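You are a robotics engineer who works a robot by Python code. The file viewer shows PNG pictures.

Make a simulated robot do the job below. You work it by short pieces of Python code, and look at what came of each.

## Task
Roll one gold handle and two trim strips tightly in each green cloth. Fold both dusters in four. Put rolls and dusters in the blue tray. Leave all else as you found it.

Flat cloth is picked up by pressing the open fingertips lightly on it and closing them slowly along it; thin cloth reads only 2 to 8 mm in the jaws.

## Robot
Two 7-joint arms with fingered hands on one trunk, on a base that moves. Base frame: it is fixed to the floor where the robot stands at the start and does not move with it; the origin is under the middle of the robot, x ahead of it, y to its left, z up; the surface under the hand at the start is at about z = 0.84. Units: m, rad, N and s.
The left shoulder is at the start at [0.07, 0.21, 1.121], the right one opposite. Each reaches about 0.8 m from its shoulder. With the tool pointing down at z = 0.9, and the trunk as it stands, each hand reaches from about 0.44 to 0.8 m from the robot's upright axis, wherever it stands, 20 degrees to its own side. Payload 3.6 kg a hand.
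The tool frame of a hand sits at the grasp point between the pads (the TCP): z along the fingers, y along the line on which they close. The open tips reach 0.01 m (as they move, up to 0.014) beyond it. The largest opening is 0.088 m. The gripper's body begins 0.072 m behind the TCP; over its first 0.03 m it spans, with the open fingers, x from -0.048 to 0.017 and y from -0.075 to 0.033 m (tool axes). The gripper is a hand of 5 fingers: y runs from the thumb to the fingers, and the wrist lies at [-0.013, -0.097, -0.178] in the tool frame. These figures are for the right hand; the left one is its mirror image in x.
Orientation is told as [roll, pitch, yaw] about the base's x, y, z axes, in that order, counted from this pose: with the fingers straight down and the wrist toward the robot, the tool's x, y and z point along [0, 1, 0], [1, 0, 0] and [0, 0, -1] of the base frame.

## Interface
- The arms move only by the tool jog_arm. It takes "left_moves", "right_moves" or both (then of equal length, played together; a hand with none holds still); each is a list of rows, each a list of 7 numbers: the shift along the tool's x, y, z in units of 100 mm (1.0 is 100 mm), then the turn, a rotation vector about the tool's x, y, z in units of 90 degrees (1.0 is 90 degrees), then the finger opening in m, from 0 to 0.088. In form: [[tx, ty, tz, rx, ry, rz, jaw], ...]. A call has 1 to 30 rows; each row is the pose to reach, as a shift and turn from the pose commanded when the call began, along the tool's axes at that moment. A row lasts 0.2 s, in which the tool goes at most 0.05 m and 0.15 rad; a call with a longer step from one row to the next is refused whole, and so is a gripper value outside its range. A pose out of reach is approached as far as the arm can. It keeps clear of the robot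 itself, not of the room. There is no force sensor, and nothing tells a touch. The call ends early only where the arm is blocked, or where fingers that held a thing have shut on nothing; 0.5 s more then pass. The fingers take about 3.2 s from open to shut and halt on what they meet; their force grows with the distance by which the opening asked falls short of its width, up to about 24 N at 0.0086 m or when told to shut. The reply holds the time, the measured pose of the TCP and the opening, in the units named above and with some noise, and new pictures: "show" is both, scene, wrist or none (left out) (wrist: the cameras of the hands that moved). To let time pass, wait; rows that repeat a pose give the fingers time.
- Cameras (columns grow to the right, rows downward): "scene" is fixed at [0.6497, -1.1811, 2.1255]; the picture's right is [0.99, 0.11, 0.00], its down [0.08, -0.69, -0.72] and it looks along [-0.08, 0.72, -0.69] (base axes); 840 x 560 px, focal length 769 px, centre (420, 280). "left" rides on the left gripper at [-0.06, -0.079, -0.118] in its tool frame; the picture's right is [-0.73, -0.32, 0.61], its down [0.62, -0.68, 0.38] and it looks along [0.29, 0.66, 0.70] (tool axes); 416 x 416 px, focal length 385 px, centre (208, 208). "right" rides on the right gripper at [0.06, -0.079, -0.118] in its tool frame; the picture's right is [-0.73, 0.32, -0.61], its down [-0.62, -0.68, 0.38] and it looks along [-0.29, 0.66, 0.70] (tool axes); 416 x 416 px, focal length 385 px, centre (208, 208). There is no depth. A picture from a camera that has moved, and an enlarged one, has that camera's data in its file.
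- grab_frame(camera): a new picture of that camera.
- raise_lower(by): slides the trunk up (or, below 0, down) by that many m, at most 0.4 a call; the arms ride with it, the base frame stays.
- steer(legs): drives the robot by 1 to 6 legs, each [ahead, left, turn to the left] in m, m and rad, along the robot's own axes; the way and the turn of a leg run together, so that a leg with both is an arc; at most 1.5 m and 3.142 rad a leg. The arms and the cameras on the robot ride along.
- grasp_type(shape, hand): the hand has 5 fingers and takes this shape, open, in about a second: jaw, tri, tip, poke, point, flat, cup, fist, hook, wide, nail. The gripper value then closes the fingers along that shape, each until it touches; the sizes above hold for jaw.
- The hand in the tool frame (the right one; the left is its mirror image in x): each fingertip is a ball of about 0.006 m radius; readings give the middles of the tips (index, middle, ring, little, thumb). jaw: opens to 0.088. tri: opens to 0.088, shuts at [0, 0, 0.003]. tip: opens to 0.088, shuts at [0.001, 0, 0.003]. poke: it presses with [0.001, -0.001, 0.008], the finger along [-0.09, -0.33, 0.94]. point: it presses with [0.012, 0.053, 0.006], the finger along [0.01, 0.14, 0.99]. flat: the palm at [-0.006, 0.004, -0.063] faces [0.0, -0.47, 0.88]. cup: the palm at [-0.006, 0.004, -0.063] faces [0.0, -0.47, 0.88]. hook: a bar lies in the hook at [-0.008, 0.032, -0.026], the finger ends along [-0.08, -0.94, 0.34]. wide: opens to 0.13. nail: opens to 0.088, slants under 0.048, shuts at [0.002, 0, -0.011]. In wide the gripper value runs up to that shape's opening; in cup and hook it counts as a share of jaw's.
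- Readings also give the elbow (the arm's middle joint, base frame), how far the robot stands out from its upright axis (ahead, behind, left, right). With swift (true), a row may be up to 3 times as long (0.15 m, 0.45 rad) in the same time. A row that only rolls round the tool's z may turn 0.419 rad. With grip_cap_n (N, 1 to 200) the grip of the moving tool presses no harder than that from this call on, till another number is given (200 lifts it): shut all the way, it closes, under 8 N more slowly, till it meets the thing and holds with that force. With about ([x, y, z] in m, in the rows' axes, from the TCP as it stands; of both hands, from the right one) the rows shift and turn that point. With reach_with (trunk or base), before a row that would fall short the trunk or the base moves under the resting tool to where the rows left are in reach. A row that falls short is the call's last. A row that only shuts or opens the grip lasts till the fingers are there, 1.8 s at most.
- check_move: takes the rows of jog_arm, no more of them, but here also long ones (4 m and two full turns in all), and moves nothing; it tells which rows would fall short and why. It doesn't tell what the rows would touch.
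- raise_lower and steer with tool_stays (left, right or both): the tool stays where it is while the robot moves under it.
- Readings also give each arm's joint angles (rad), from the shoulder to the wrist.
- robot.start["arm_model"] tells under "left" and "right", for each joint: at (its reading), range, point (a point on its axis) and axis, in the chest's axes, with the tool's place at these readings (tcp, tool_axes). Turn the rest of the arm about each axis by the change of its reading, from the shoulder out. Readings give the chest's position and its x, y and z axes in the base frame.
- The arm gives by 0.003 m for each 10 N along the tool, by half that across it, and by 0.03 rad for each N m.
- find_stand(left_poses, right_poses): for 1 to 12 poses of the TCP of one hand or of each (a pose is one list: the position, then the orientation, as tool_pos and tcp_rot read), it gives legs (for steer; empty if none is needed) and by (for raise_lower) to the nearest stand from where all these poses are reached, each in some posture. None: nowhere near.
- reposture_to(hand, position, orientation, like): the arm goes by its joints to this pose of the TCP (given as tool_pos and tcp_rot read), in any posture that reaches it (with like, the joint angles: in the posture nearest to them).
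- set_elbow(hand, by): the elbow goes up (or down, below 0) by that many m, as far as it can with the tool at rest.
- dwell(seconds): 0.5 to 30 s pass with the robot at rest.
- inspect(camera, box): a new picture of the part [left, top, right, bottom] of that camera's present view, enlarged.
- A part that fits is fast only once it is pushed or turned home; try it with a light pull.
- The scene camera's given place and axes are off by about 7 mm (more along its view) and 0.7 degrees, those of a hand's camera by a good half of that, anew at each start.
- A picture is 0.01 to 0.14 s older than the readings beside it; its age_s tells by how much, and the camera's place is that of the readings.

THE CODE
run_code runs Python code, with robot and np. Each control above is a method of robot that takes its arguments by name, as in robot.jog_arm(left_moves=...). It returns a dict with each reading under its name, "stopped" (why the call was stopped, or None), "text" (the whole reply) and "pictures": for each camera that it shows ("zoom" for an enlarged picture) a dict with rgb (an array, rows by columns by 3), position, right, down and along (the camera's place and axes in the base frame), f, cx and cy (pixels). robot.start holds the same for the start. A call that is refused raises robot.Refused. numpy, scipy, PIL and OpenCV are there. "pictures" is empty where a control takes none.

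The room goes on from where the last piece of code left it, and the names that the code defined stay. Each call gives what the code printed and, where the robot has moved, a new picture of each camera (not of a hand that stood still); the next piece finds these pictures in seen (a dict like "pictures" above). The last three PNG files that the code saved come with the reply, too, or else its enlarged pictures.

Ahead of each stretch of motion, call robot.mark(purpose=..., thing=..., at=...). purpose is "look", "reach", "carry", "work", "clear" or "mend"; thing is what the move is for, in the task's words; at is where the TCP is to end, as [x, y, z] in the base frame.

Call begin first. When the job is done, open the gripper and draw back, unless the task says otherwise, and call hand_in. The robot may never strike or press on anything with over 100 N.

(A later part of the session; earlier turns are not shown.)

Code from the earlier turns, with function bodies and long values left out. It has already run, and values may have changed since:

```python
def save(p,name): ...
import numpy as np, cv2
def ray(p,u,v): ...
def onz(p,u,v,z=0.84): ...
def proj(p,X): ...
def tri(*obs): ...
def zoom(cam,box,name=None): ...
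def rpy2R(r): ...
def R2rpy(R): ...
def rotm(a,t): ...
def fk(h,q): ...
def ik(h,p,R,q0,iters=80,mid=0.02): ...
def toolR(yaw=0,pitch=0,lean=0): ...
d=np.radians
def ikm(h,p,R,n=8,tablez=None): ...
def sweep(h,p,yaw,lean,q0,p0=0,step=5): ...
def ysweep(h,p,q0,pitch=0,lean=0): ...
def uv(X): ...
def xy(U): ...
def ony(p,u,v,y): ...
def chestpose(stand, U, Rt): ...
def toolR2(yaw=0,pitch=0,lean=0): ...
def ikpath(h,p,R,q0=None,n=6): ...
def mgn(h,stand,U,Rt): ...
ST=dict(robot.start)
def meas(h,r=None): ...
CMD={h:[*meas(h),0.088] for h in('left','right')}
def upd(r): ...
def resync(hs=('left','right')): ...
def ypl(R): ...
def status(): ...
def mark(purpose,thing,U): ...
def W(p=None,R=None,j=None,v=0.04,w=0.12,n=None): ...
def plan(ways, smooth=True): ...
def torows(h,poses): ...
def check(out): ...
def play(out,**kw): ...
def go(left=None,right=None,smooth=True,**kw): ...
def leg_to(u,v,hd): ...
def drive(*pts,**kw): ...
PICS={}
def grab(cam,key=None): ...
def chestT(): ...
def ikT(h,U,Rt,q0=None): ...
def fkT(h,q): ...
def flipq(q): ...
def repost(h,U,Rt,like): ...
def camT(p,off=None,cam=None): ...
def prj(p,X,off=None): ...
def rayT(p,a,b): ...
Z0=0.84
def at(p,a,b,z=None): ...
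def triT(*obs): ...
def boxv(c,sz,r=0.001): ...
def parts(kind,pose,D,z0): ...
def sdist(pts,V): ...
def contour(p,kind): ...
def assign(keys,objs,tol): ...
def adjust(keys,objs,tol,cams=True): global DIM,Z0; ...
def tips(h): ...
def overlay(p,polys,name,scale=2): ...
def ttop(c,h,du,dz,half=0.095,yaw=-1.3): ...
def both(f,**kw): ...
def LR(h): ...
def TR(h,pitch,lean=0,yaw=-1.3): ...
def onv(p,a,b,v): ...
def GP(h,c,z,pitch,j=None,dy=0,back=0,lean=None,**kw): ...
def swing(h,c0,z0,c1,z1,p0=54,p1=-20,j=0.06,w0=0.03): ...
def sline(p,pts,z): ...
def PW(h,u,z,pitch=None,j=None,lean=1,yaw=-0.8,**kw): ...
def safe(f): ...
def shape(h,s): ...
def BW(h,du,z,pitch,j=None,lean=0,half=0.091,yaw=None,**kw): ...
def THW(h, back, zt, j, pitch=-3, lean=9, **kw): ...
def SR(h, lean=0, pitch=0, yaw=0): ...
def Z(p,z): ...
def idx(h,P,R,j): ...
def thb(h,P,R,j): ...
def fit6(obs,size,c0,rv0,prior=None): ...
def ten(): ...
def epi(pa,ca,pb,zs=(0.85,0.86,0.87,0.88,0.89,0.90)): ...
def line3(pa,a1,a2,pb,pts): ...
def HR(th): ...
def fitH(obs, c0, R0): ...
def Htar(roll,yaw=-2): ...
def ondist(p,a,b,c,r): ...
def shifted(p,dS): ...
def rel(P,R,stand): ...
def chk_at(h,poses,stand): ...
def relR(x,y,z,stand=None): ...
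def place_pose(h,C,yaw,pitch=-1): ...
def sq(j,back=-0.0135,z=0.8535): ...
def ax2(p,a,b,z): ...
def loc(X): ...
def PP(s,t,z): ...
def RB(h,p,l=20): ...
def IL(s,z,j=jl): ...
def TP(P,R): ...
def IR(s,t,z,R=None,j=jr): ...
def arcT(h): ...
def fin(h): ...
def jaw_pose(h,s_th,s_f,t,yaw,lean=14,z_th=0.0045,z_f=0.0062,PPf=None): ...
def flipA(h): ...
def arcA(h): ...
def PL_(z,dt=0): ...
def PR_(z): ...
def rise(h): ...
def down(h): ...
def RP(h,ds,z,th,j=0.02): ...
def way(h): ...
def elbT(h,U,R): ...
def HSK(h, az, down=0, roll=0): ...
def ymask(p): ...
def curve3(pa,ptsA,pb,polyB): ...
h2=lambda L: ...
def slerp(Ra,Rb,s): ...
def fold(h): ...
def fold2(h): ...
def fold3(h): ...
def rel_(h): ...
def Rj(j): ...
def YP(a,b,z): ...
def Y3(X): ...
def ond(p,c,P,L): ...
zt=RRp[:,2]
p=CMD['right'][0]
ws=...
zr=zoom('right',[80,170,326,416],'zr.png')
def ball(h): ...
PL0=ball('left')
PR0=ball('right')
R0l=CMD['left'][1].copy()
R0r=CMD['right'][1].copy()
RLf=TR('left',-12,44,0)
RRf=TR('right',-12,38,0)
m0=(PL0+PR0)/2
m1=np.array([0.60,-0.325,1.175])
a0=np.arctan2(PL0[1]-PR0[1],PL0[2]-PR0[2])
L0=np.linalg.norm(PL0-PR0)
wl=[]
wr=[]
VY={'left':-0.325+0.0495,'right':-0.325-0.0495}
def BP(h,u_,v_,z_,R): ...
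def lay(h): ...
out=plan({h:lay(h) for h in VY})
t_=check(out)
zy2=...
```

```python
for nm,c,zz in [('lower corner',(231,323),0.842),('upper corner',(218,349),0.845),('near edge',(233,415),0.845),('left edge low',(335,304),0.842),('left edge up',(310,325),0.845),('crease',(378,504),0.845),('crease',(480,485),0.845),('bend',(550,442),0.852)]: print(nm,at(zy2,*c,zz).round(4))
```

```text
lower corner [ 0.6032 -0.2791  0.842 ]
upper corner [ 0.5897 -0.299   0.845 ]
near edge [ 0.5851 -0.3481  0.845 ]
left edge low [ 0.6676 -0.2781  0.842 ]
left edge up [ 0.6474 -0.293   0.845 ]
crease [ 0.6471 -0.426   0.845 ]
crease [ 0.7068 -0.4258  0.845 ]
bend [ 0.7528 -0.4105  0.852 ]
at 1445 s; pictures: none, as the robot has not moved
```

```python
u0=0.590;VE={h:VY[h]-0.028 for h in VY}
def fold4(h):
    ws=[];pts=[(0.148,0.130),(0.10,0.108),(0.06,0.075),(0.034,0.051),(0.019,0.034)];pt=[-8,-14,-20,-22,-22];ln={'left':[35,34,33,32,32],'right':[32,31,30,30,30]}[h]
    for k,((du,h_),p_,l_) in enumerate(zip(pts,pt,ln)):
        R=TR(h,p_,l_,0);s=min(1,(k+1)/2);ws.append(W(BP(h,u0+du,VY[h]*(1-s)+VE[h]*s,Z0+h_,R),R,v=0.014))
    return ws
out=plan({h:fold4(h) for h in VY});t_=check(out);print(t_[:200],len(out['left']))
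for h in VY:
    p,R,_=out[h][-1];m=1 if h=='right' else -1
    print(h,p.round(3),'body low',min((p+R@[m*x,y,z_])[2] for x in(-0.048,0.017) for y in(-0.075,0.033) for z_ in(-0.072,-0.102)).round(3),'wrist',(p+R@[-0.013*m,-0.097,-0.178]).round(3),elbT(h,p,R))
```

```text
every row is in reach
left fingertips at the last pose, as now bent (base frame): [[0.679, -0.096, 0.876], [0.647, -0.07, 0.909], [0.642, -0.056, 0.906], [0.638, -0.046, 0.903], [0.666, -0.097, 0.87]] 16
left [ 0.608 -0.302  0.874] body low 0.879 wrist [ 0.464 -0.197  0.972] (array([0.439, 0.094, 0.976]), np.float64(0.0), np.float64(0.27))
right [ 0.608 -0.404  0.875] body low 0.882 wrist [ 0.463 -0.504  0.975] (array([ 0.28 , -0.718,  1.053]), np.float64(0.0), np.float64(0.3))
at 1447 s; pictures: scene
```

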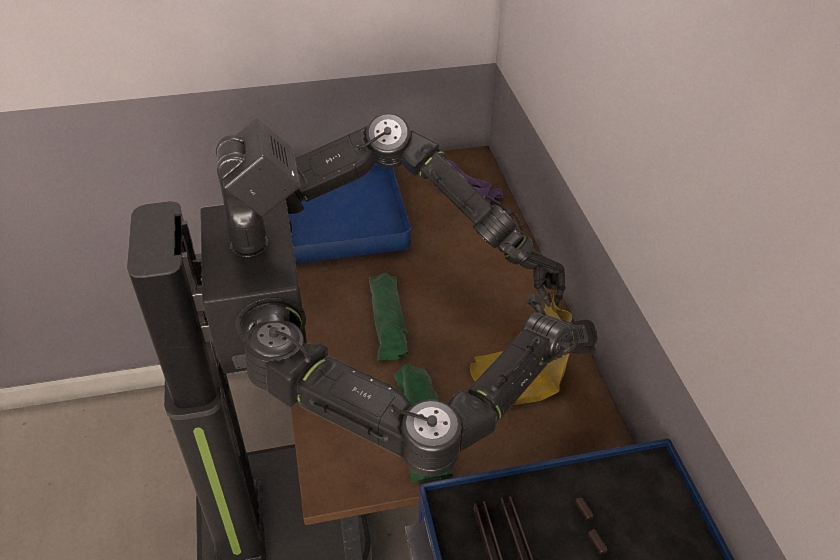

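```python
mark('work','yellow duster',out['right'][-1][0])
ok=safe(lambda:play({h:out[h][:11] for h in out}));el={h:uv(ST[h+'_elbow']).round(2) for h in VY};print(el)
if ok and el['left'][2]>1.04 and el['right'][2]>1.07:
    ok=safe(lambda:play({h:out[h][11:] for h in out}))
status();zy2=zoom('scene',[440,300,590,420],'zy2.png');zy2['cam']='scene'
```

```text
{'left': array([0.48, 0.07, 1.13]), 'right': array([ 0.3 , -0.71,  1.07])}
t 1450.0 stopped None stand [ 0.118 -0.218] 0.1 chest z 1.1238
  left [ 0.6488 -0.304   0.9162] [ -0.2 -19.8 -33.1] w 0.0068 err mm [-0.9 -1.6  0.7] 0.3 q [ 1.64  0.36 -1.99  1.95  0.18 -0.99  2.37] elb [0.48 0.07 1.13]
  right [ 0.6493 -0.4038  0.9155] [  0.  -20.1  30.2] w 0.0081 err mm [-0.4 -0.3 -0.1] 0.2 q [ 1.1   1.24 -1.39  2.13  0.43 -0.52  1.56] elb [ 0.3  -0.71  1.07]
at 1450 s; pictures: scene, right, left, zy2.png
```

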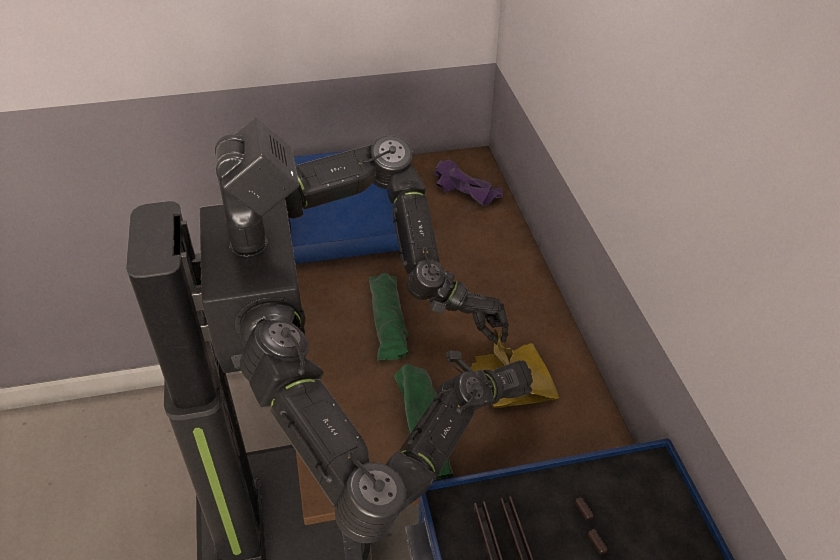

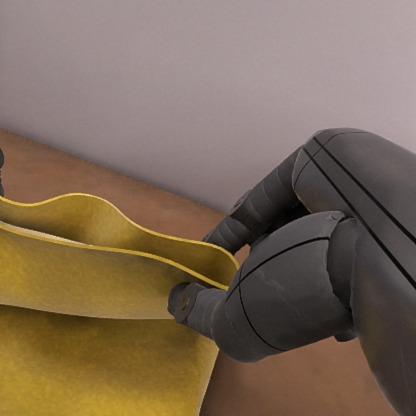

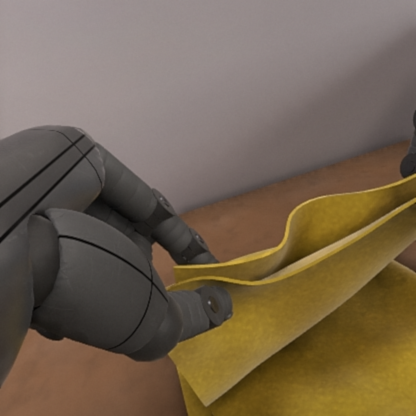

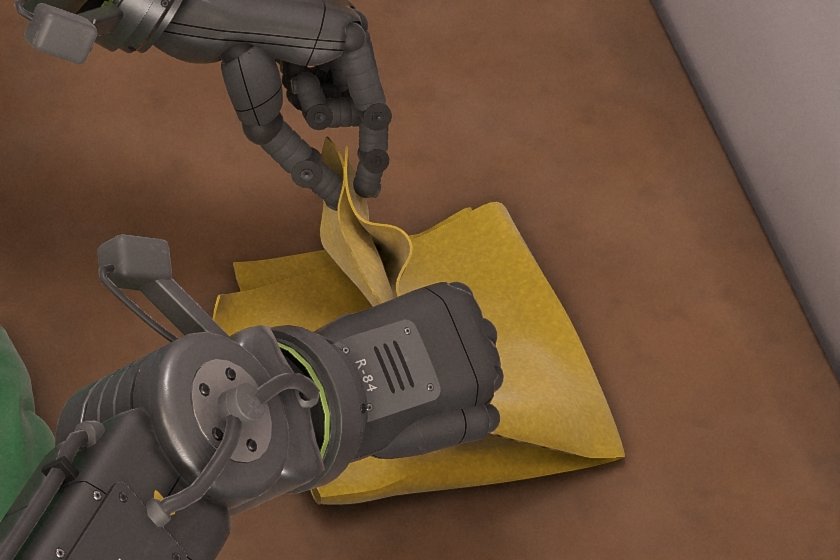

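```python
status()
for h in ('left','right'):
    print(h, len(out[h]))
z=zoom('scene',[440,280,600,420],'z1.png')
```

```text
t 1450.0 stopped None stand [ 0.118 -0.218] 0.1 chest z 1.1238
  left [ 0.6488 -0.304   0.9162] [ -0.2 -19.8 -33.1] w 0.0068 err mm [-0.9 -1.6  0.7] 0.3 q [ 1.64  0.36 -1.99  1.95  0.18 -0.99  2.37] elb [0.48 0.07 1.13]
  right [ 0.6493 -0.4038  0.9155] [  0.  -20.1  30.2] w 0.0081 err mm [-0.4 -0.3 -0.1] 0.2 q [ 1.1   1.24 -1.39  2.13  0.43 -0.52  1.56] elb [ 0.3  -0.71  1.07]
left 16
right 16
at 1452 s; pictures: z1.png
```

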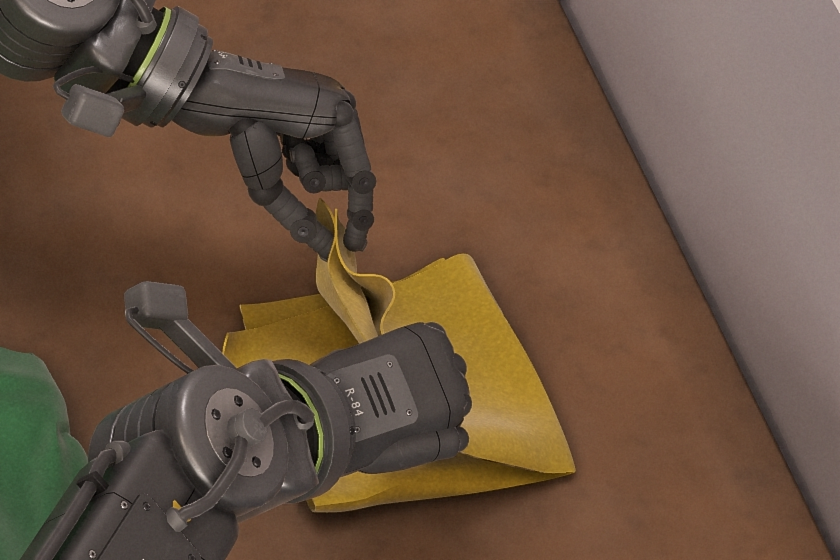

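```python
for h in ('left','right'):
    print(h, np.round(CMD[h][0],4), CMD[h][2])
    for o in out[h][10:]: print('  ',np.round(o[0],4),o[2])
rest={h:out[h][11:] for h in out}
print(check(rest))
```

```text
left [ 0.6497 -0.3024  0.9155] 0.0
   [ 0.6497 -0.3024  0.9155] 0.0
   [ 0.6407 -0.3024  0.9075] 0.0
   [ 0.6321 -0.3024  0.8995] 0.0
   [ 0.6236 -0.3024  0.8914] 0.0
   [ 0.6159 -0.3024  0.883 ] 0.0
   [ 0.6084 -0.3024  0.8745] 0.0
right [ 0.6497 -0.4035  0.9156] 0.0
   [ 0.6497 -0.4035  0.9156] 0.0
   [ 0.6407 -0.4035  0.9075] 0.0
   [ 0.632  -0.4035  0.8995] 0.0
   [ 0.6236 -0.4035  0.8914] 0.0
   [ 0.6159 -0.4035  0.883 ] 0.0
   [ 0.6084 -0.4035  0.8745] 0.0
every row is in reach
left fingertips at the last pose, as now bent (base frame): [[0.679, -0.096, 0.876], [0.647, -0.07, 0.909], [0.642, -0.056, 0.906], [0.638, -0.046, 0.903], [0.666, -0.097, 0.87]]
right fingertips at the last pose, as now bent (base frame): [[0.709, -0.186, 0.874], [0.699, -0.224, 0.909], [0.703, -0.238, 0.907], [0.706, -0.249, 0.906], [0.699, -0.19, 0.871]]
at 1454 s; pictures: scene
```

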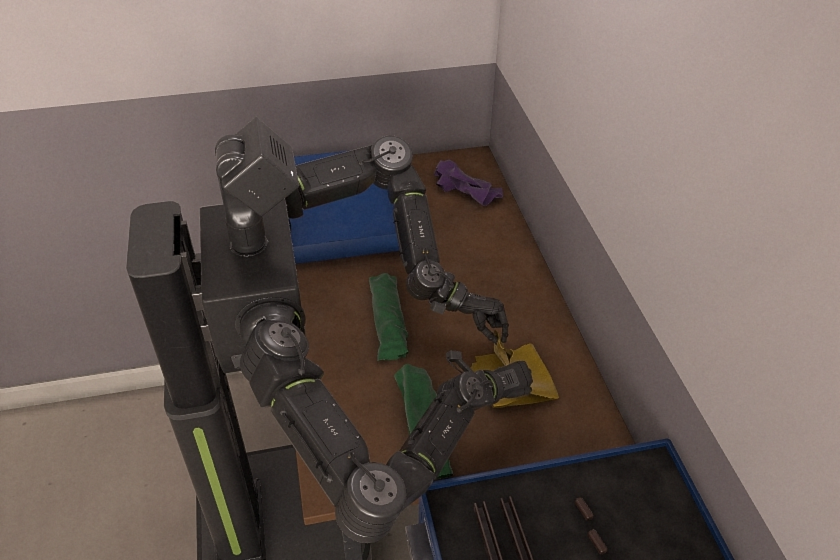

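```python
mark('work','yellow duster',CMD['left'][0]*0+out['left'][-1][0])
safe(lambda:play(rest,grip_cap_n=10));status()
z=zoom('scene',[440,290,590,420],'z1.png');z['cam']='scene';ZS=z
pl=grab('left');pr=grab('right')
```

```text
t 1456.8 stopped None stand [ 0.118 -0.218] 0.1 chest z 1.1227
  left [ 0.6083 -0.3037  0.8747] [  0.  -21.8 -32.2] w 0.0068 err mm [-0.1 -1.3  0.2] 0.3 q [ 1.53  0.34 -2.05  2.03  0.02 -1.16  2.44] elb [0.49 0.07 1.1 ]
  right [ 0.6091 -0.4037  0.8738] [  0.1 -22.   29.8] w 0.0081 err mm [ 0.7 -0.2 -0.7] 0.2 q [ 0.88  1.29 -1.35  2.22  0.04 -0.52  1.81] elb [ 0.28 -0.72  1.06]
at 1457 s; pictures: scene, right, left, z1.png
```

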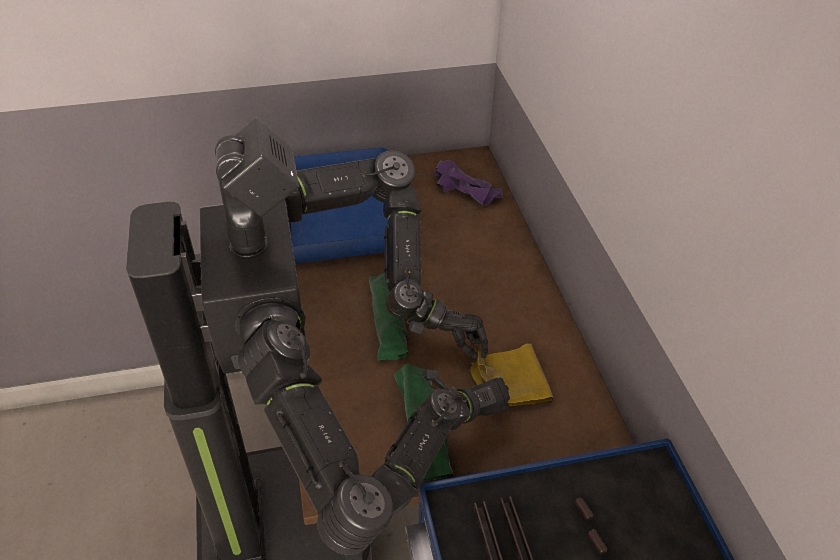

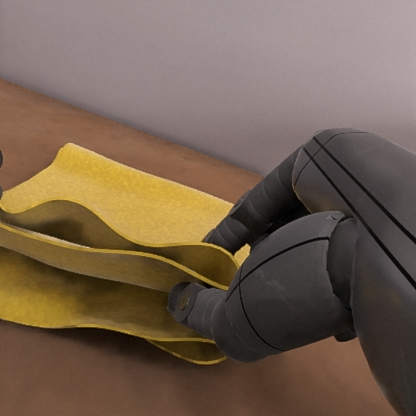

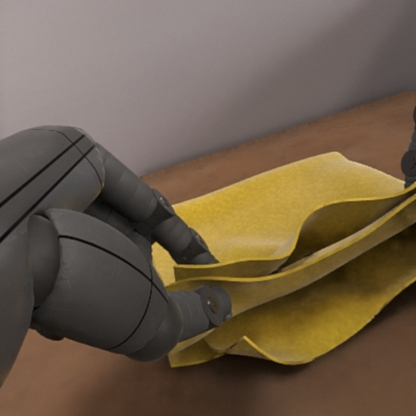

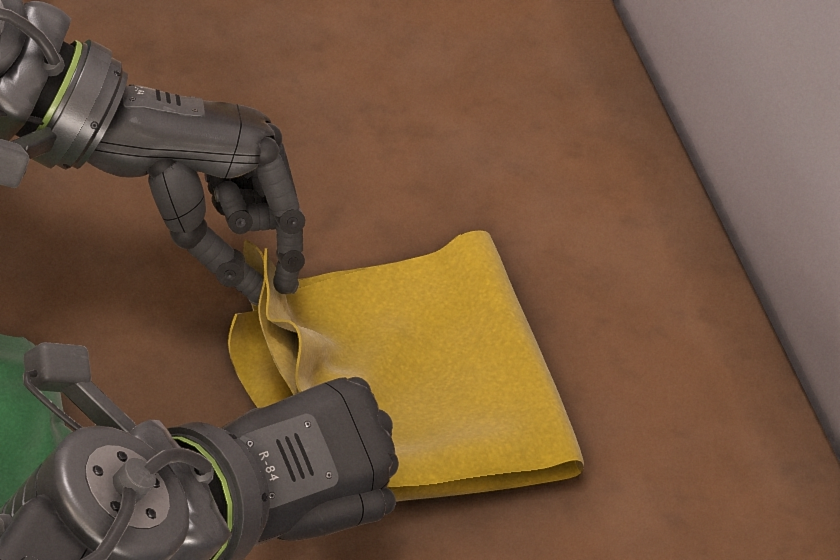

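```python
for nm,c,zz in (('fold R',(583,470),0.847),('fold L',(487,232),0.85),('near L top',(236,314),0.845),('near L2',(229,345),0.845),('left edge',(380,266),0.848),('crease',(480,493),0.842)):
    print(nm,at(ZS,*c,zz).round(4))
print(triT((ZS,265,248),(pl,175,267)),triT((ZS,246,241),(pl,152,245)))
print(at(pl,168,360,0.842).round(4),at(pl,310,362,0.842).round(4),at(pr,222,360,0.842).round(4),at(pr,60,326,0.842).round(4))
```

```text
fold R [ 0.7308 -0.4305  0.847 ]
fold L [ 0.733  -0.2769  0.85  ]
near L top [ 0.5931 -0.298   0.845 ]
near L2 [ 0.5843 -0.3168  0.845 ]
left edge [ 0.6728 -0.2855  0.848 ]
crease [ 0.6793 -0.4294  0.842 ]
(array([ 0.6071, -0.2934,  0.8868]), [0.0002, 0.0002]) (array([ 0.5979, -0.2919,  0.8998]), [0.0045, 0.0045])
[ 0.6103 -0.278   0.842 ] [ 0.5834 -0.3296  0.842 ] [ 0.6081 -0.4252  0.842 ] [ 0.5916 -0.3596  0.842 ]
at 1457 s; pictures: none, as the robot has not moved
```

```python
P0={h:CMD[h][0].copy() for h in CMD}
mark('clear','yellow duster',P0['left']+[-0.03,0,0.1])
def f(h):
    p=P0[h];s=1 if h=='left' else -1
    return [W(p+[0.001,0,-0.002],j=0.012,n=2),W(p+[-0.004,0,-0.002],j=0.024,n=2),W(p+[-0.030,0.004*s,0.012],j=0.026,n=3),W(p+[-0.034,0.02*s,0.09],j=0.03,n=3)]
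out=plan({h:f(h) for h in('left','right')});print(check(out)[:200])
safe(lambda:play(out,grip_cap_n=10));status()
z=zoom('scene',[440,290,590,420],'z1.png');z['cam']='scene';ZS=z
```

```text
every row is in reach
left fingertips at the last pose, as now bent (base frame): [[0.64, -0.087, 0.966], [0.609, -0.061, 0.999], [0.603, -0.047, 0.996], [0.6, -0.037, 0.993], [0.628, -0.088, 0.96]]
r
t 1460.1 stopped None stand [ 0.118 -0.218] 0.1 chest z 1.1214
  left [ 0.5738 -0.2835  0.9644] [  0.  -21.8 -32.2] w 0.0298 err mm [-0.6 -1.1 -0.1] 0.3 q [ 1.74  0.44 -1.95  2.3   0.25 -1.26  2.37] elb [0.48 0.09 1.16]
  right [ 0.574  -0.4229  0.9635] [  0.1 -21.9  29.8] w 0.0285 err mm [-0.4  0.6 -1. ] 0.2 q [ 1.03  1.52 -1.25  2.44  0.46 -0.55  1.59] elb [ 0.23 -0.74  1.11]
at 1460 s; pictures: scene, right, left, z1.png
```

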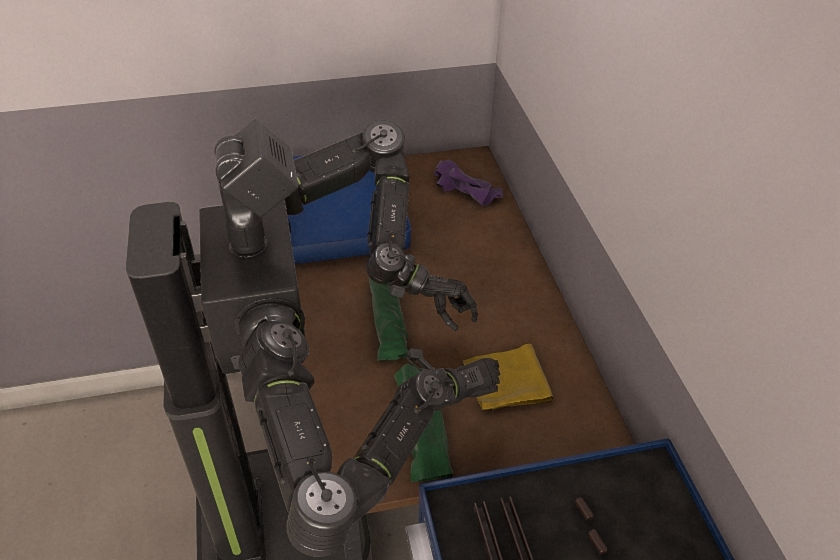

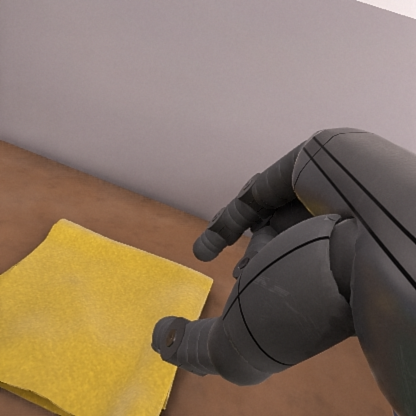

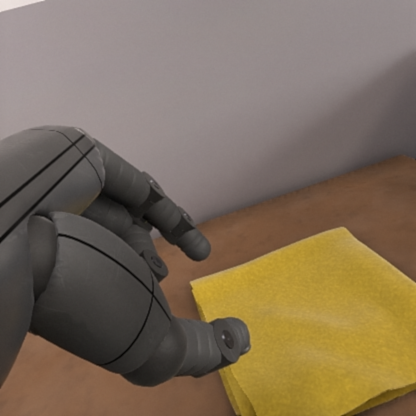

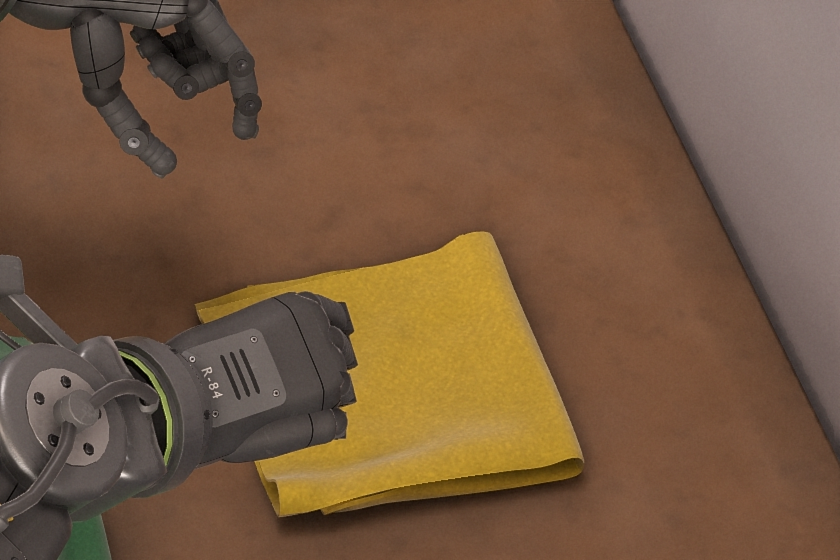

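```python
for nm,c,zz in (('fold R',(583,470),0.847),('fold L',(487,233),0.85),('top L corner',(196,304),0.846),('low L corner',(248,286),0.842),('top crease corner',(280,517),0.845),('low crease corner',(323,513),0.842)):
    print(nm,at(ZS,*c,zz).round(4))
z=zoom('scene',[425,150,515,215],'z1.png');z['cam']='scene';ZP=z
save(PICS['zl_purple'],'z2.png');save(PICS['left_purple'],'z3.png')
for k in ('zl_purple','left_purple'): print(k,uv(PICS[k]['position']).round(3),PICS[k]['rgb'].shape)
```

```text
fold R [ 0.7308 -0.4305  0.847 ]
fold L [ 0.7328 -0.2776  0.85  ]
top L corner [ 0.5747 -0.2881  0.846 ]
low L corner [ 0.6048 -0.279   0.842 ]
top crease corner [ 0.5802 -0.4243  0.845 ]
low crease corner [ 0.6018 -0.4244  0.842 ]
zl_purple [0.626 0.196 1.127] (416, 416, 3)
left_purple [0.626 0.196 1.127] (416, 416, 3)
at 1460 s; pictures: z1.png, z2.png, z3.png
```

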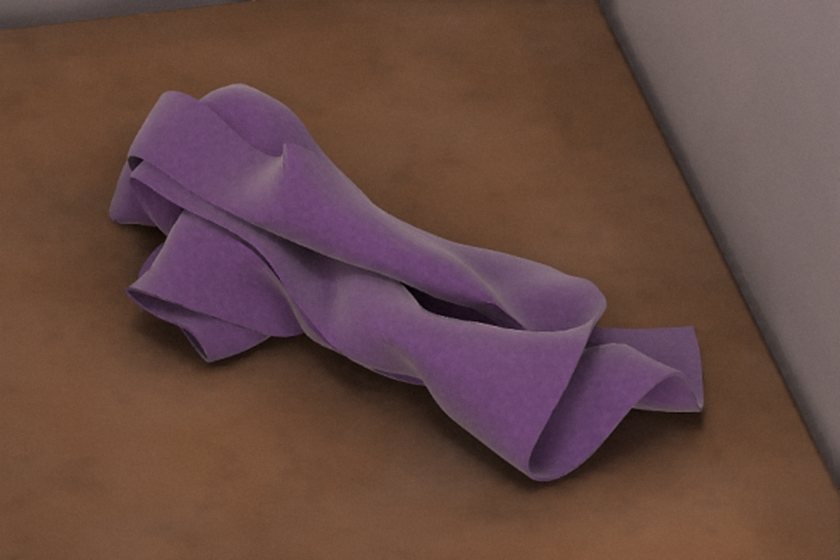

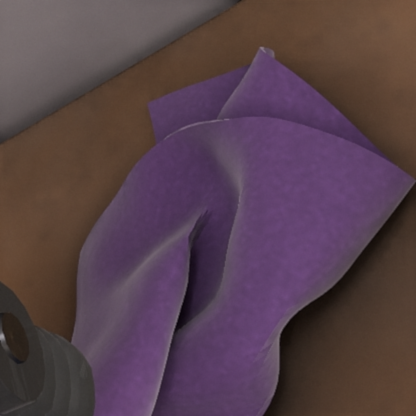

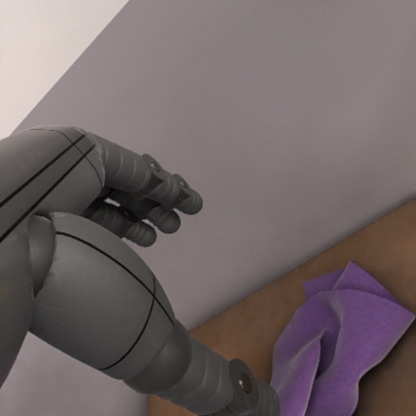

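```python
for nm,c,zz in (('v1',(210,360),0.842),('v2',(130,290),0.86),('v3',(110,215),0.842),('spike',(283,145),0.87),('far corner',(693,327),0.841),('loop',(540,478),0.842)):
    print(nm,at(ZP,*c,zz).round(4))
for st in ((0.118,-0.08,0),(0.118,-0.09,0)):
  for yw in (10,25):
    R=TR('left',-10,0,yw)
    print(st,yw,chk_at('left',[((0.66,0.30,0.96),R),((0.69,0.31,0.85),R)],st))
    for P in ((0.66,0.30,0.96),(0.69,0.31,0.85)):
        e=elbT('left',*rel(P,R,st));print('   elbow',e[0]+[st[0]-0.118,st[1]+0.218,0],e[1:])
```

```text
v1 [0.6847 0.3111 0.842 ]
v2 [0.6624 0.3294 0.86  ]
v3 [0.6714 0.3939 0.842 ]
spike [0.726  0.3819 0.87  ]
far corner [0.8415 0.296  0.841 ]
loop [0.7713 0.2302 0.842 ]
(0.118, -0.08, 0) 10 every row is in reach left fingertips at the last pose, as now bent (base frame): [[0.618, 0.392, 0.849], [0.588, 0.383, 0.886], [0.577, 0.393, 0.894], [0.572, 0.402, 0.8
   elbow [0.272 0.423 1.126] (np.float64(0.0), np.float64(0.43))
   elbow [0.305 0.41  1.093] (np.float64(0.0), np.float64(0.67))
(0.118, -0.08, 0) 25 every row is in reach left fingertips at the last pose, as now bent (base frame): [[0.615, 0.396, 0.849], [0.588, 0.38, 0.886], [0.575, 0.387, 0.894], [0.567, 0.394, 0.9]
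   elbow [0.294 0.416 1.136] (np.float64(0.0), np.float64(0.22))
   elbow [0.323 0.402 1.091] (np.float64(0.0), np.float64(0.42))
(0.118, -0.09, 0) 10 every row is in reach left fingertips at the last pose, as now bent (base frame): [[0.615, 0.401, 0.849], [0.585, 0.393, 0.886], [0.574, 0.403, 0.894], [0.568, 0.411, 0.8
   elbow [0.268 0.414 1.125] (np.float64(0.0), np.float64(0.45))
   elbow [0.302 0.402 1.094] (np.float64(0.0), np.float64(0.7))
(0.118, -0.09, 0) 25 every row is in reach left fingertips at the last pose, as now bent (base frame): [[0.612, 0.406, 0.849], [0.585, 0.389, 0.886], [0.572, 0.397, 0.894], [0.564, 0.403, 0.8
   elbow [0.288 0.408 1.134] (np.float64(0.0), np.float64(0.24))
   elbow [0.319 0.394 1.092] (np.float64(0.0), np.float64(0.44))
at 1460 s; pictures: scene
```

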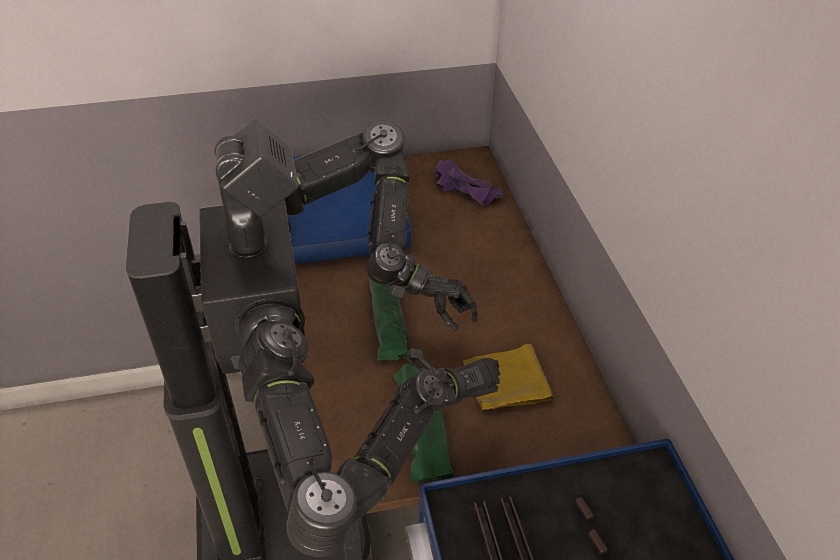

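```python
mark('reach','purple duster',(0.665,0.30,0.95))
drive((0.118,-0.09,0));status()
R=TR('left',-10,0,15)
out=plan({'left':[W((0.64,0.08,0.985),slerp(CMD['left'][1],R,0.55),0.04,v=0.045),W((0.665,0.30,0.95),R,0.045,v=0.045)]})
t=check(out);print(t[:100])
if t.startswith('every row'):
    safe(lambda:play(out));status()
    pl=grab('left');z=zoom('left',[166,166,416,416],'z1.png');z['cam']='left';ZL=z
```

```text
t 1462.1 stopped None stand [ 0.117 -0.092] -0.2 chest z 1.1214
  left [ 0.5735 -0.1569  0.9642] [ -0.1 -21.8 -32.2] w 0.0298 err mm [0. 0. 0.] 0.0 q [ 1.74  0.44 -1.95  2.3   0.25 -1.26  2.37] elb [0.48 0.22 1.16]
  right [ 0.5736 -0.2963  0.9634] [  0.  -22.   29.8] w 0.0285 err mm [0. 0. 0.] 0.0 q [ 1.03  1.52 -1.25  2.44  0.46 -0.55  1.59] elb [ 0.23 -0.61  1.11]
every row is in reach
left fingertips at the last pose, as now bent (base frame): [[0.553, 0.507, 0.
t 1465.6 stopped None stand [ 0.117 -0.093] -0.2 chest z 1.1222
  left [0.6654 0.2997 0.9502] [14.8 -9.9  0. ] w 0.0437 err mm [ 0.4 -0.3  0.2] 0.2 q [ 2.03  1.34 -2.13  1.94  0.89 -0.94  1.12] elb [0.28 0.41 1.15]
  right [ 0.5736 -0.2948  0.9637] [  0.  -22.   29.7] w 0.0285 err mm [-0.   1.5  0.3] 0.1 q [ 1.03  1.52 -1.26  2.44  0.45 -0.55  1.59] elb [ 0.23 -0.61  1.11]
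at 1466 s; pictures: scene, right, left, z1.png
```

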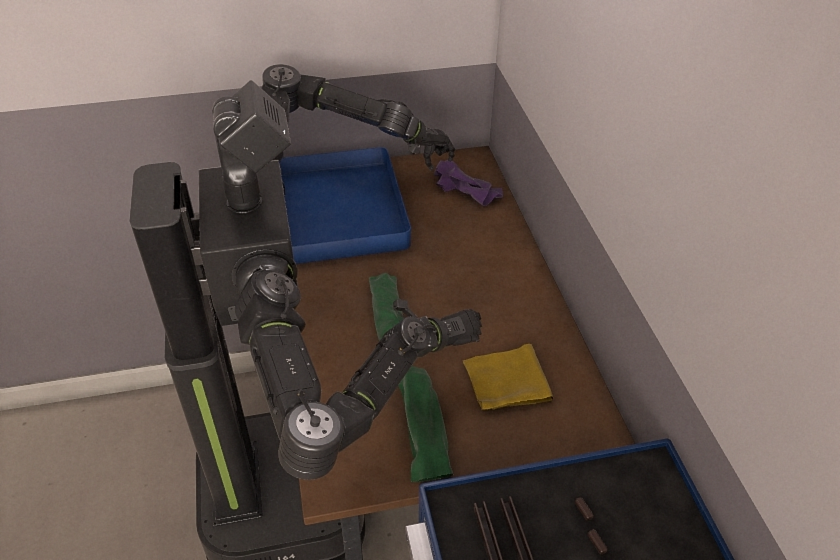

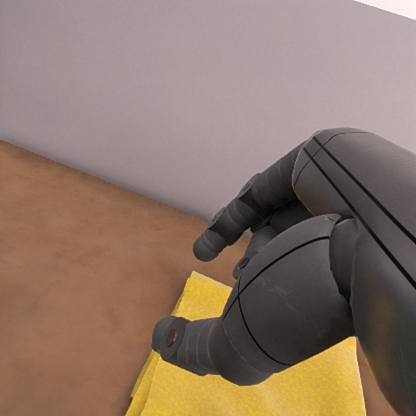

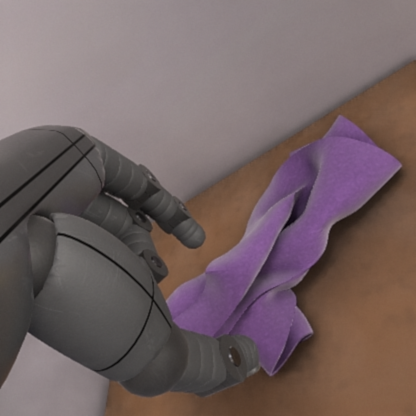

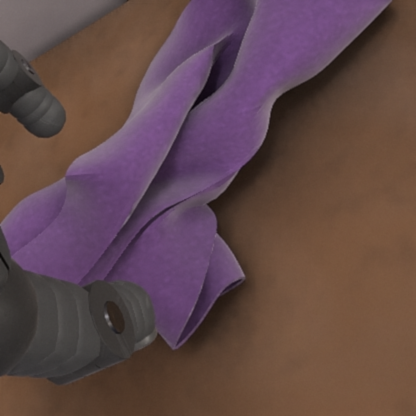

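```python
z=zoom('left',[235,280,335,380],'z1.png');z['cam']='left';ZL2=z
z=zoom('left',[280,100,410,230],'z2.png');z['cam']='left';ZL3=z
z=zoom('scene',[428,160,478,200],'z3.png');z['cam']='scene';ZP2=z
print(ZL2['rgb'].shape)
```

```text
(416, 416, 3)
at 1466 s; pictures: z1.png, z2.png, z3.png
```

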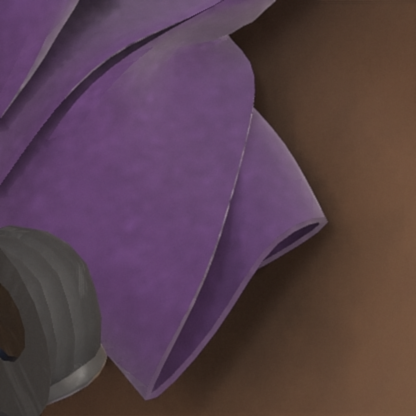

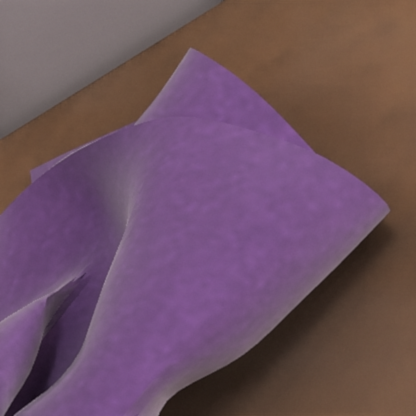

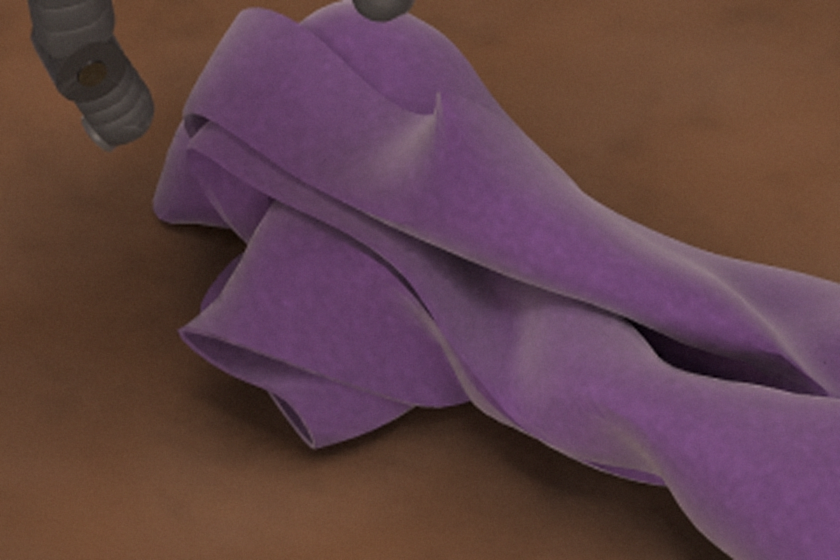

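```python
z=zoom('scene',[472,176,510,208],'z1.png');z['cam']='scene';ZP3=z
from PIL import Image
def big(z,name,k=2):
    im=Image.fromarray(z['rgb']);im.resize((im.width*k,im.height*k),Image.LANCZOS).save(name)
big(ZL3,'z2.png');big(PICS['zl_purple'],'z3.png')
print(ZP3['rgb'].shape)
```

```text
(560, 840, 3)
at 1466 s; pictures: z1.png, z2.png, z3.png
```

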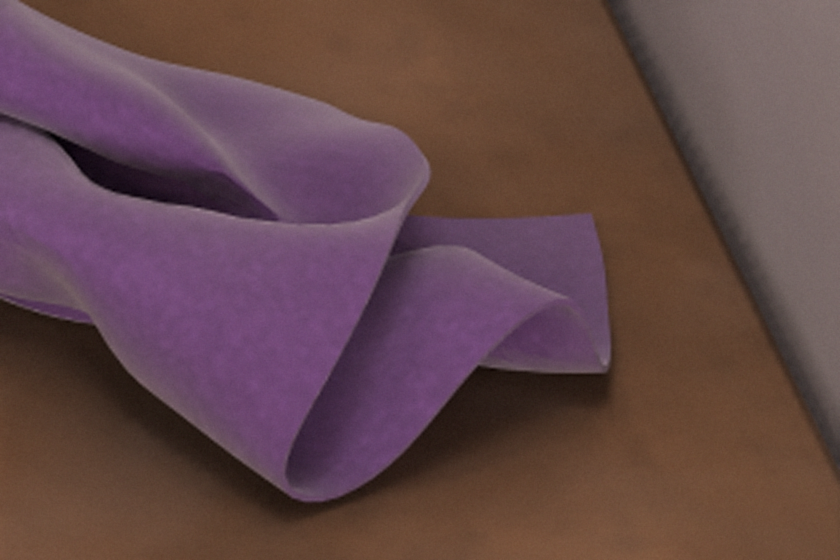

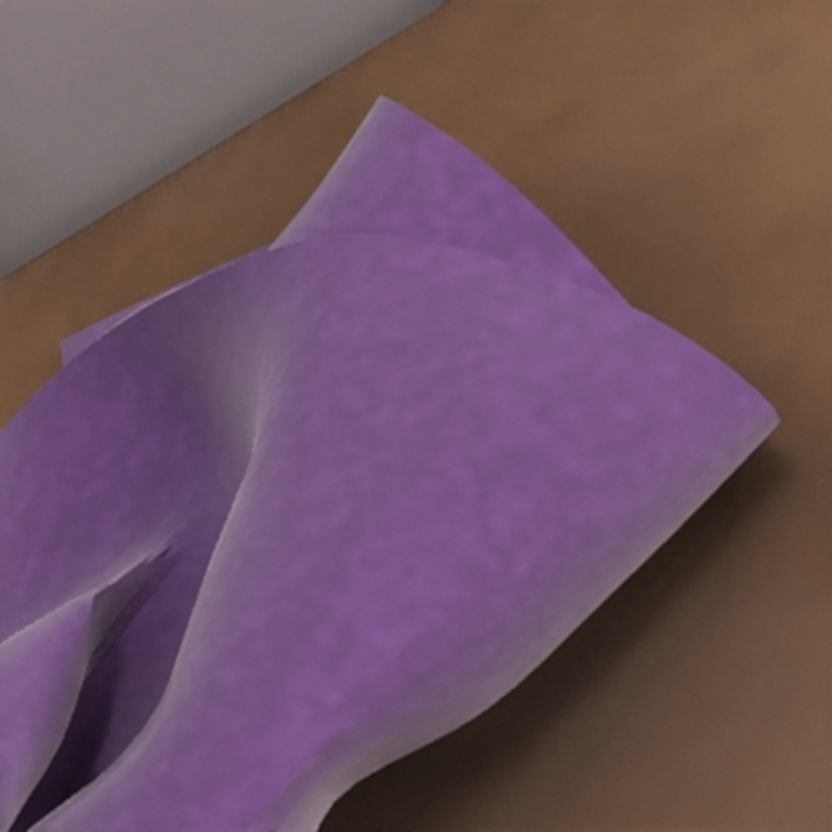

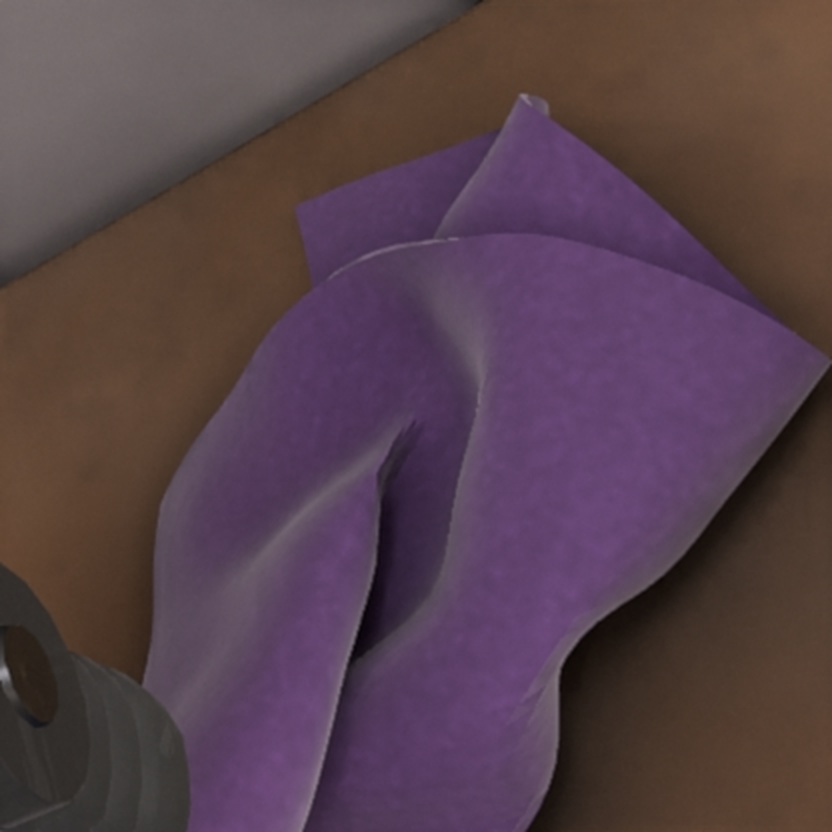

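```python
ZO=PICS['zl_purple'];ZO['cam']='left'
K1=triT((ZP3,592,213),(ZO,297/2,208/2),(ZL3,61/2,340/2));print('K1',K1)
print('vert',triT((ZP3,608,370),(ZO,548/2,110/2)))
print('top',triT((ZP3,568,297),(ZO,521/2,95/2),(ZL3,381/2,96/2)))
print('loop',triT((ZP3,287,472),(ZO,831/2,362/2),(ZL3,779/2,420/2)))
polyS1=[(568,297),(530,317),(490,357),(450,405),(410,448),(370,482),(335,498),(305,500),(287,485)]
polyS2=[(287,472),(295,440),(320,390),(350,330),(380,270),(400,225),(425,190),(430,170),(415,140),(390,125),(330,103),(270,85)]
print(curve3(ZO,h2([(560,125),(620,172),(690,235),(760,298)]),ZP3,polyS1))
print(curve3(ZO,h2([(800,340),(740,302),(660,266),(580,242),(500,233),(440,239),(380,251),(330,277),(275,325)]),ZP3,polyS2))
```

```text
K1 (array([0.8423, 0.2989, 0.8391]), [0.0003, 0.0008, 0.0005])
vert (array([0.8283, 0.2463, 0.8463]), [0.0008, 0.0008])
top (array([0.82  , 0.2457, 0.8643]), [0.0002, 0.0003, 0.0001])
loop (array([0.765 , 0.2268, 0.8493]), [0.0017, 0.0009, 0.0008])
[[[0.8117, 0.2424, 0.863]], [[0.8028, 0.2386, 0.8569]], [[0.7928, 0.2353, 0.8477]], [[0.7818, 0.2317, 0.8414]]]
[[[0.7673, 0.2284, 0.8525]], [[0.7719, 0.2318, 0.8609]], [[0.7786, 0.2382, 0.8679]], [[0.7854, 0.2462, 0.8724]], [[0.7922, 0.2562, 0.8741]], [[0.7981, 0.266, 0.8716], [0.7751, 0.2562, 0.9058]], [[0.8044, 0.2773, 0.8675], [0.7888, 0.27, 0.8901]], [[0.8086, 0.2891, 0.8618], [0.7986, 0.2839, 0.8763]], [[0.8143, 0.3069, 0.8488], [0.8052, 0.3014, 0.8622]]]
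at 1466 s; pictures: none, as the robot has not moved
```

```python
for c in ((779,420),(690,510),(600,600),(500,700),(420,750)):
    print(at(ZL3,c[0]/2,c[1]/2,0.847).round(4))
for c in ((287,485),(210,425),(130,365)): print('s',at(ZP3,*c,0.846).round(4))
for c in ((608,372),(485,365)): print('flap',at(ZP3,*c,0.843).round(4))
az=29;cdir=np.array([np.cos(d(az)),np.sin(d(az)),0]);rdir=np.array([-cdir[1],cdir[0],0])
NOSE=np.array([0.765,0.2268,0])+0.019*rdir
R=TR('left',-2.5,0,az);CP=NOSE+0.006*cdir
Pg=BP('left',CP[0],CP[1],0.8457,R);print(Pg)
out=plan({'left':[W(Pg+[-0.02,0.01,0.075],R,0.036),W(Pg+[0,0,0.04],R,0.036,v=0.025)]})
t=check(out);print(t[:300]);print(check(plan({'left':[W(Pg,R,0.036)]}))[:100],elbT('left',Pg,R))
```

```text
[0.766  0.2267 0.847 ]
[0.7607 0.2373 0.847 ]
[0.7554 0.2482 0.847 ]
[0.7495 0.2604 0.847 ]
[0.7481 0.2694 0.847 ]
s [0.7671 0.2289 0.846 ]
s [0.7589 0.2474 0.846 ]
s [0.75   0.2662 0.846 ]
flap [0.8305 0.2506 0.843 ]
flap [0.8105 0.2569 0.843 ]
[0.761  0.2463 0.8477]
every row is in reach
left fingertips at the last pose, as now bent (base frame): [[0.662, 0.496, 0.886], [0.635, 0.477, 0.927], [0.622, 0.484, 0.934], [0.615, 0.49, 0.94], [0.624, 0.454, 0.884]]
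every row is in reach
left fingertips at the last pose, as now bent (base frame): [[0.662, 0.496, 0. (array([0.409, 0.33 , 1.098]), np.float64(0.0), np.float64(0.37))
at 1466 s; pictures: scene
```

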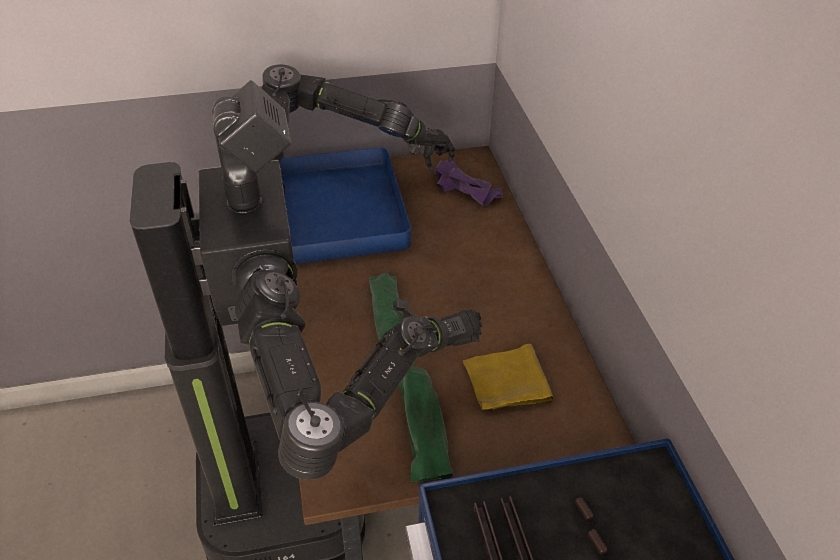

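```python
az=27;cdir=np.array([np.cos(d(az)),np.sin(d(az)),0]);rdir=np.array([-cdir[1],cdir[0],0])
NOSE=np.array([0.766,0.2268,0])+0.0185*rdir
R=TR('left',-2.5,0,az);CP=NOSE+0.006*cdir
Pg=BP('left',CP[0],CP[1],0.8457,R)
mark('reach','purple duster',Pg)
safe(lambda:go(left=[W(Pg+[-0.018,0.008,0.07],R,0.036),W(Pg+[0,0,0.03],R,0.036,v=0.025),W(Pg+[0,0,0.006],v=0.01)]));status()
z=zoom('scene',[462,166,512,210],'z1.png');z['cam']='scene'
print(tips('left'))
```

```text
t 1467.7 stopped None stand [ 0.117 -0.093] -0.2 chest z 1.1215
  left [0.7628 0.2461 0.8537] [27.1 -2.6  0.2] w 0.0363 err mm [-0.1  0.1  0. ] 0.2 q [ 1.71  0.82 -2.1   1.43  0.98 -0.92  1.42] elb [0.42 0.32 1.14]
  right [ 0.5737 -0.2952  0.9637] [  0.  -22.   29.7] w 0.0285 err mm [0.1 1.1 0.3] 0.1 q [ 1.03  1.52 -1.25  2.44  0.46 -0.55  1.59] elb [ 0.23 -0.61  1.11]
[[0.7843 0.2573 0.8519]
 [0.7546 0.2491 0.8938]
 [0.7461 0.2606 0.8998]
 [0.7411 0.2694 0.9067]
 [0.7401 0.2348 0.851 ]]
at 1468 s; pictures: scene, left, z1.png
```

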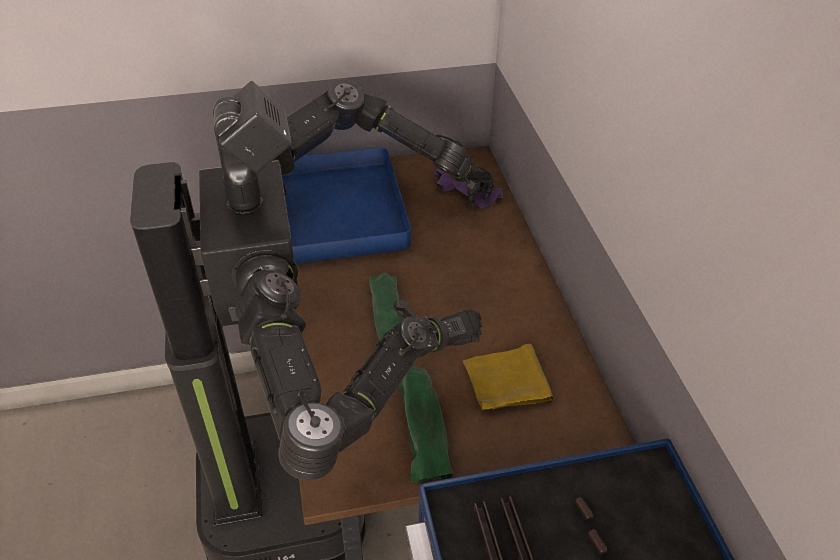

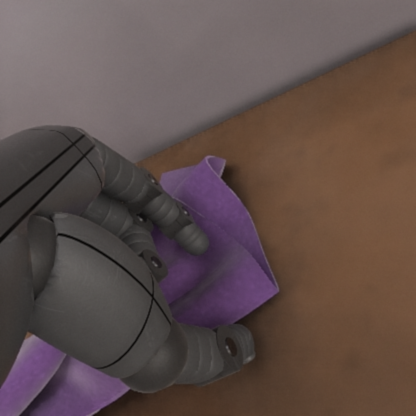

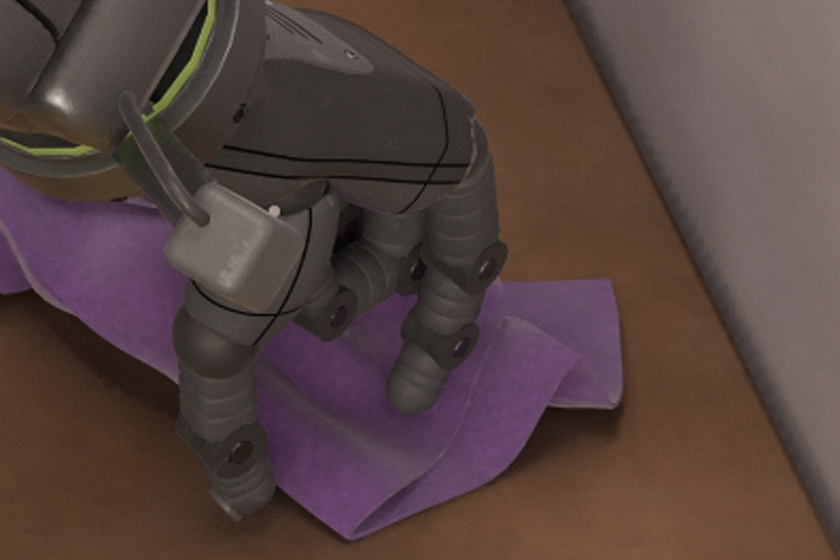

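```python
R=TR('left',-4,0,az);Pg=BP('left',CP[0],CP[1],0.8461,R)
mark('reach','purple duster',Pg)
safe(lambda:go(left=[W(Pg,R,0.036,n=2),W(Pg+[0,0,0.0004]+0.002*cdir,j=0.012,n=7),W(Pg+[0,0,0.001]+0.002*cdir,j=0.0,n=3),W(n=1)],smooth=False,grip_cap_n=10));status()
z=zoom('scene',[462,166,512,210],'z1.png');z['cam']='scene'
z=zoom('left',[150,190,310,350],'z2.png');z['cam']='left'
print(tips('left'))
```

```text
t 1472.0 stopped None stand [ 0.117 -0.093] -0.2 chest z 1.1215
  left [0.7646 0.2462 0.8501] [27.1 -3.8 -0.1] w 0.0093 err mm [ 0.  -0.7  1. ] 0.3 q [ 1.7   0.82 -2.1   1.43  0.94 -0.9   1.45] elb [0.42 0.32 1.14]
  right [ 0.5735 -0.2955  0.9637] [  0.  -22.   29.8] w 0.0285 err mm [-0.2  0.8  0.3] 0.0 q [ 1.03  1.52 -1.26  2.44  0.46 -0.55  1.59] elb [ 0.23 -0.61  1.11]
[[0.7708 0.2478 0.8487]
 [0.7568 0.2494 0.8994]
 [0.7483 0.2614 0.9051]
 [0.7425 0.2699 0.9088]
 [0.759  0.2415 0.8487]]
at 1472 s; pictures: scene, left, z1.png, z2.png
```

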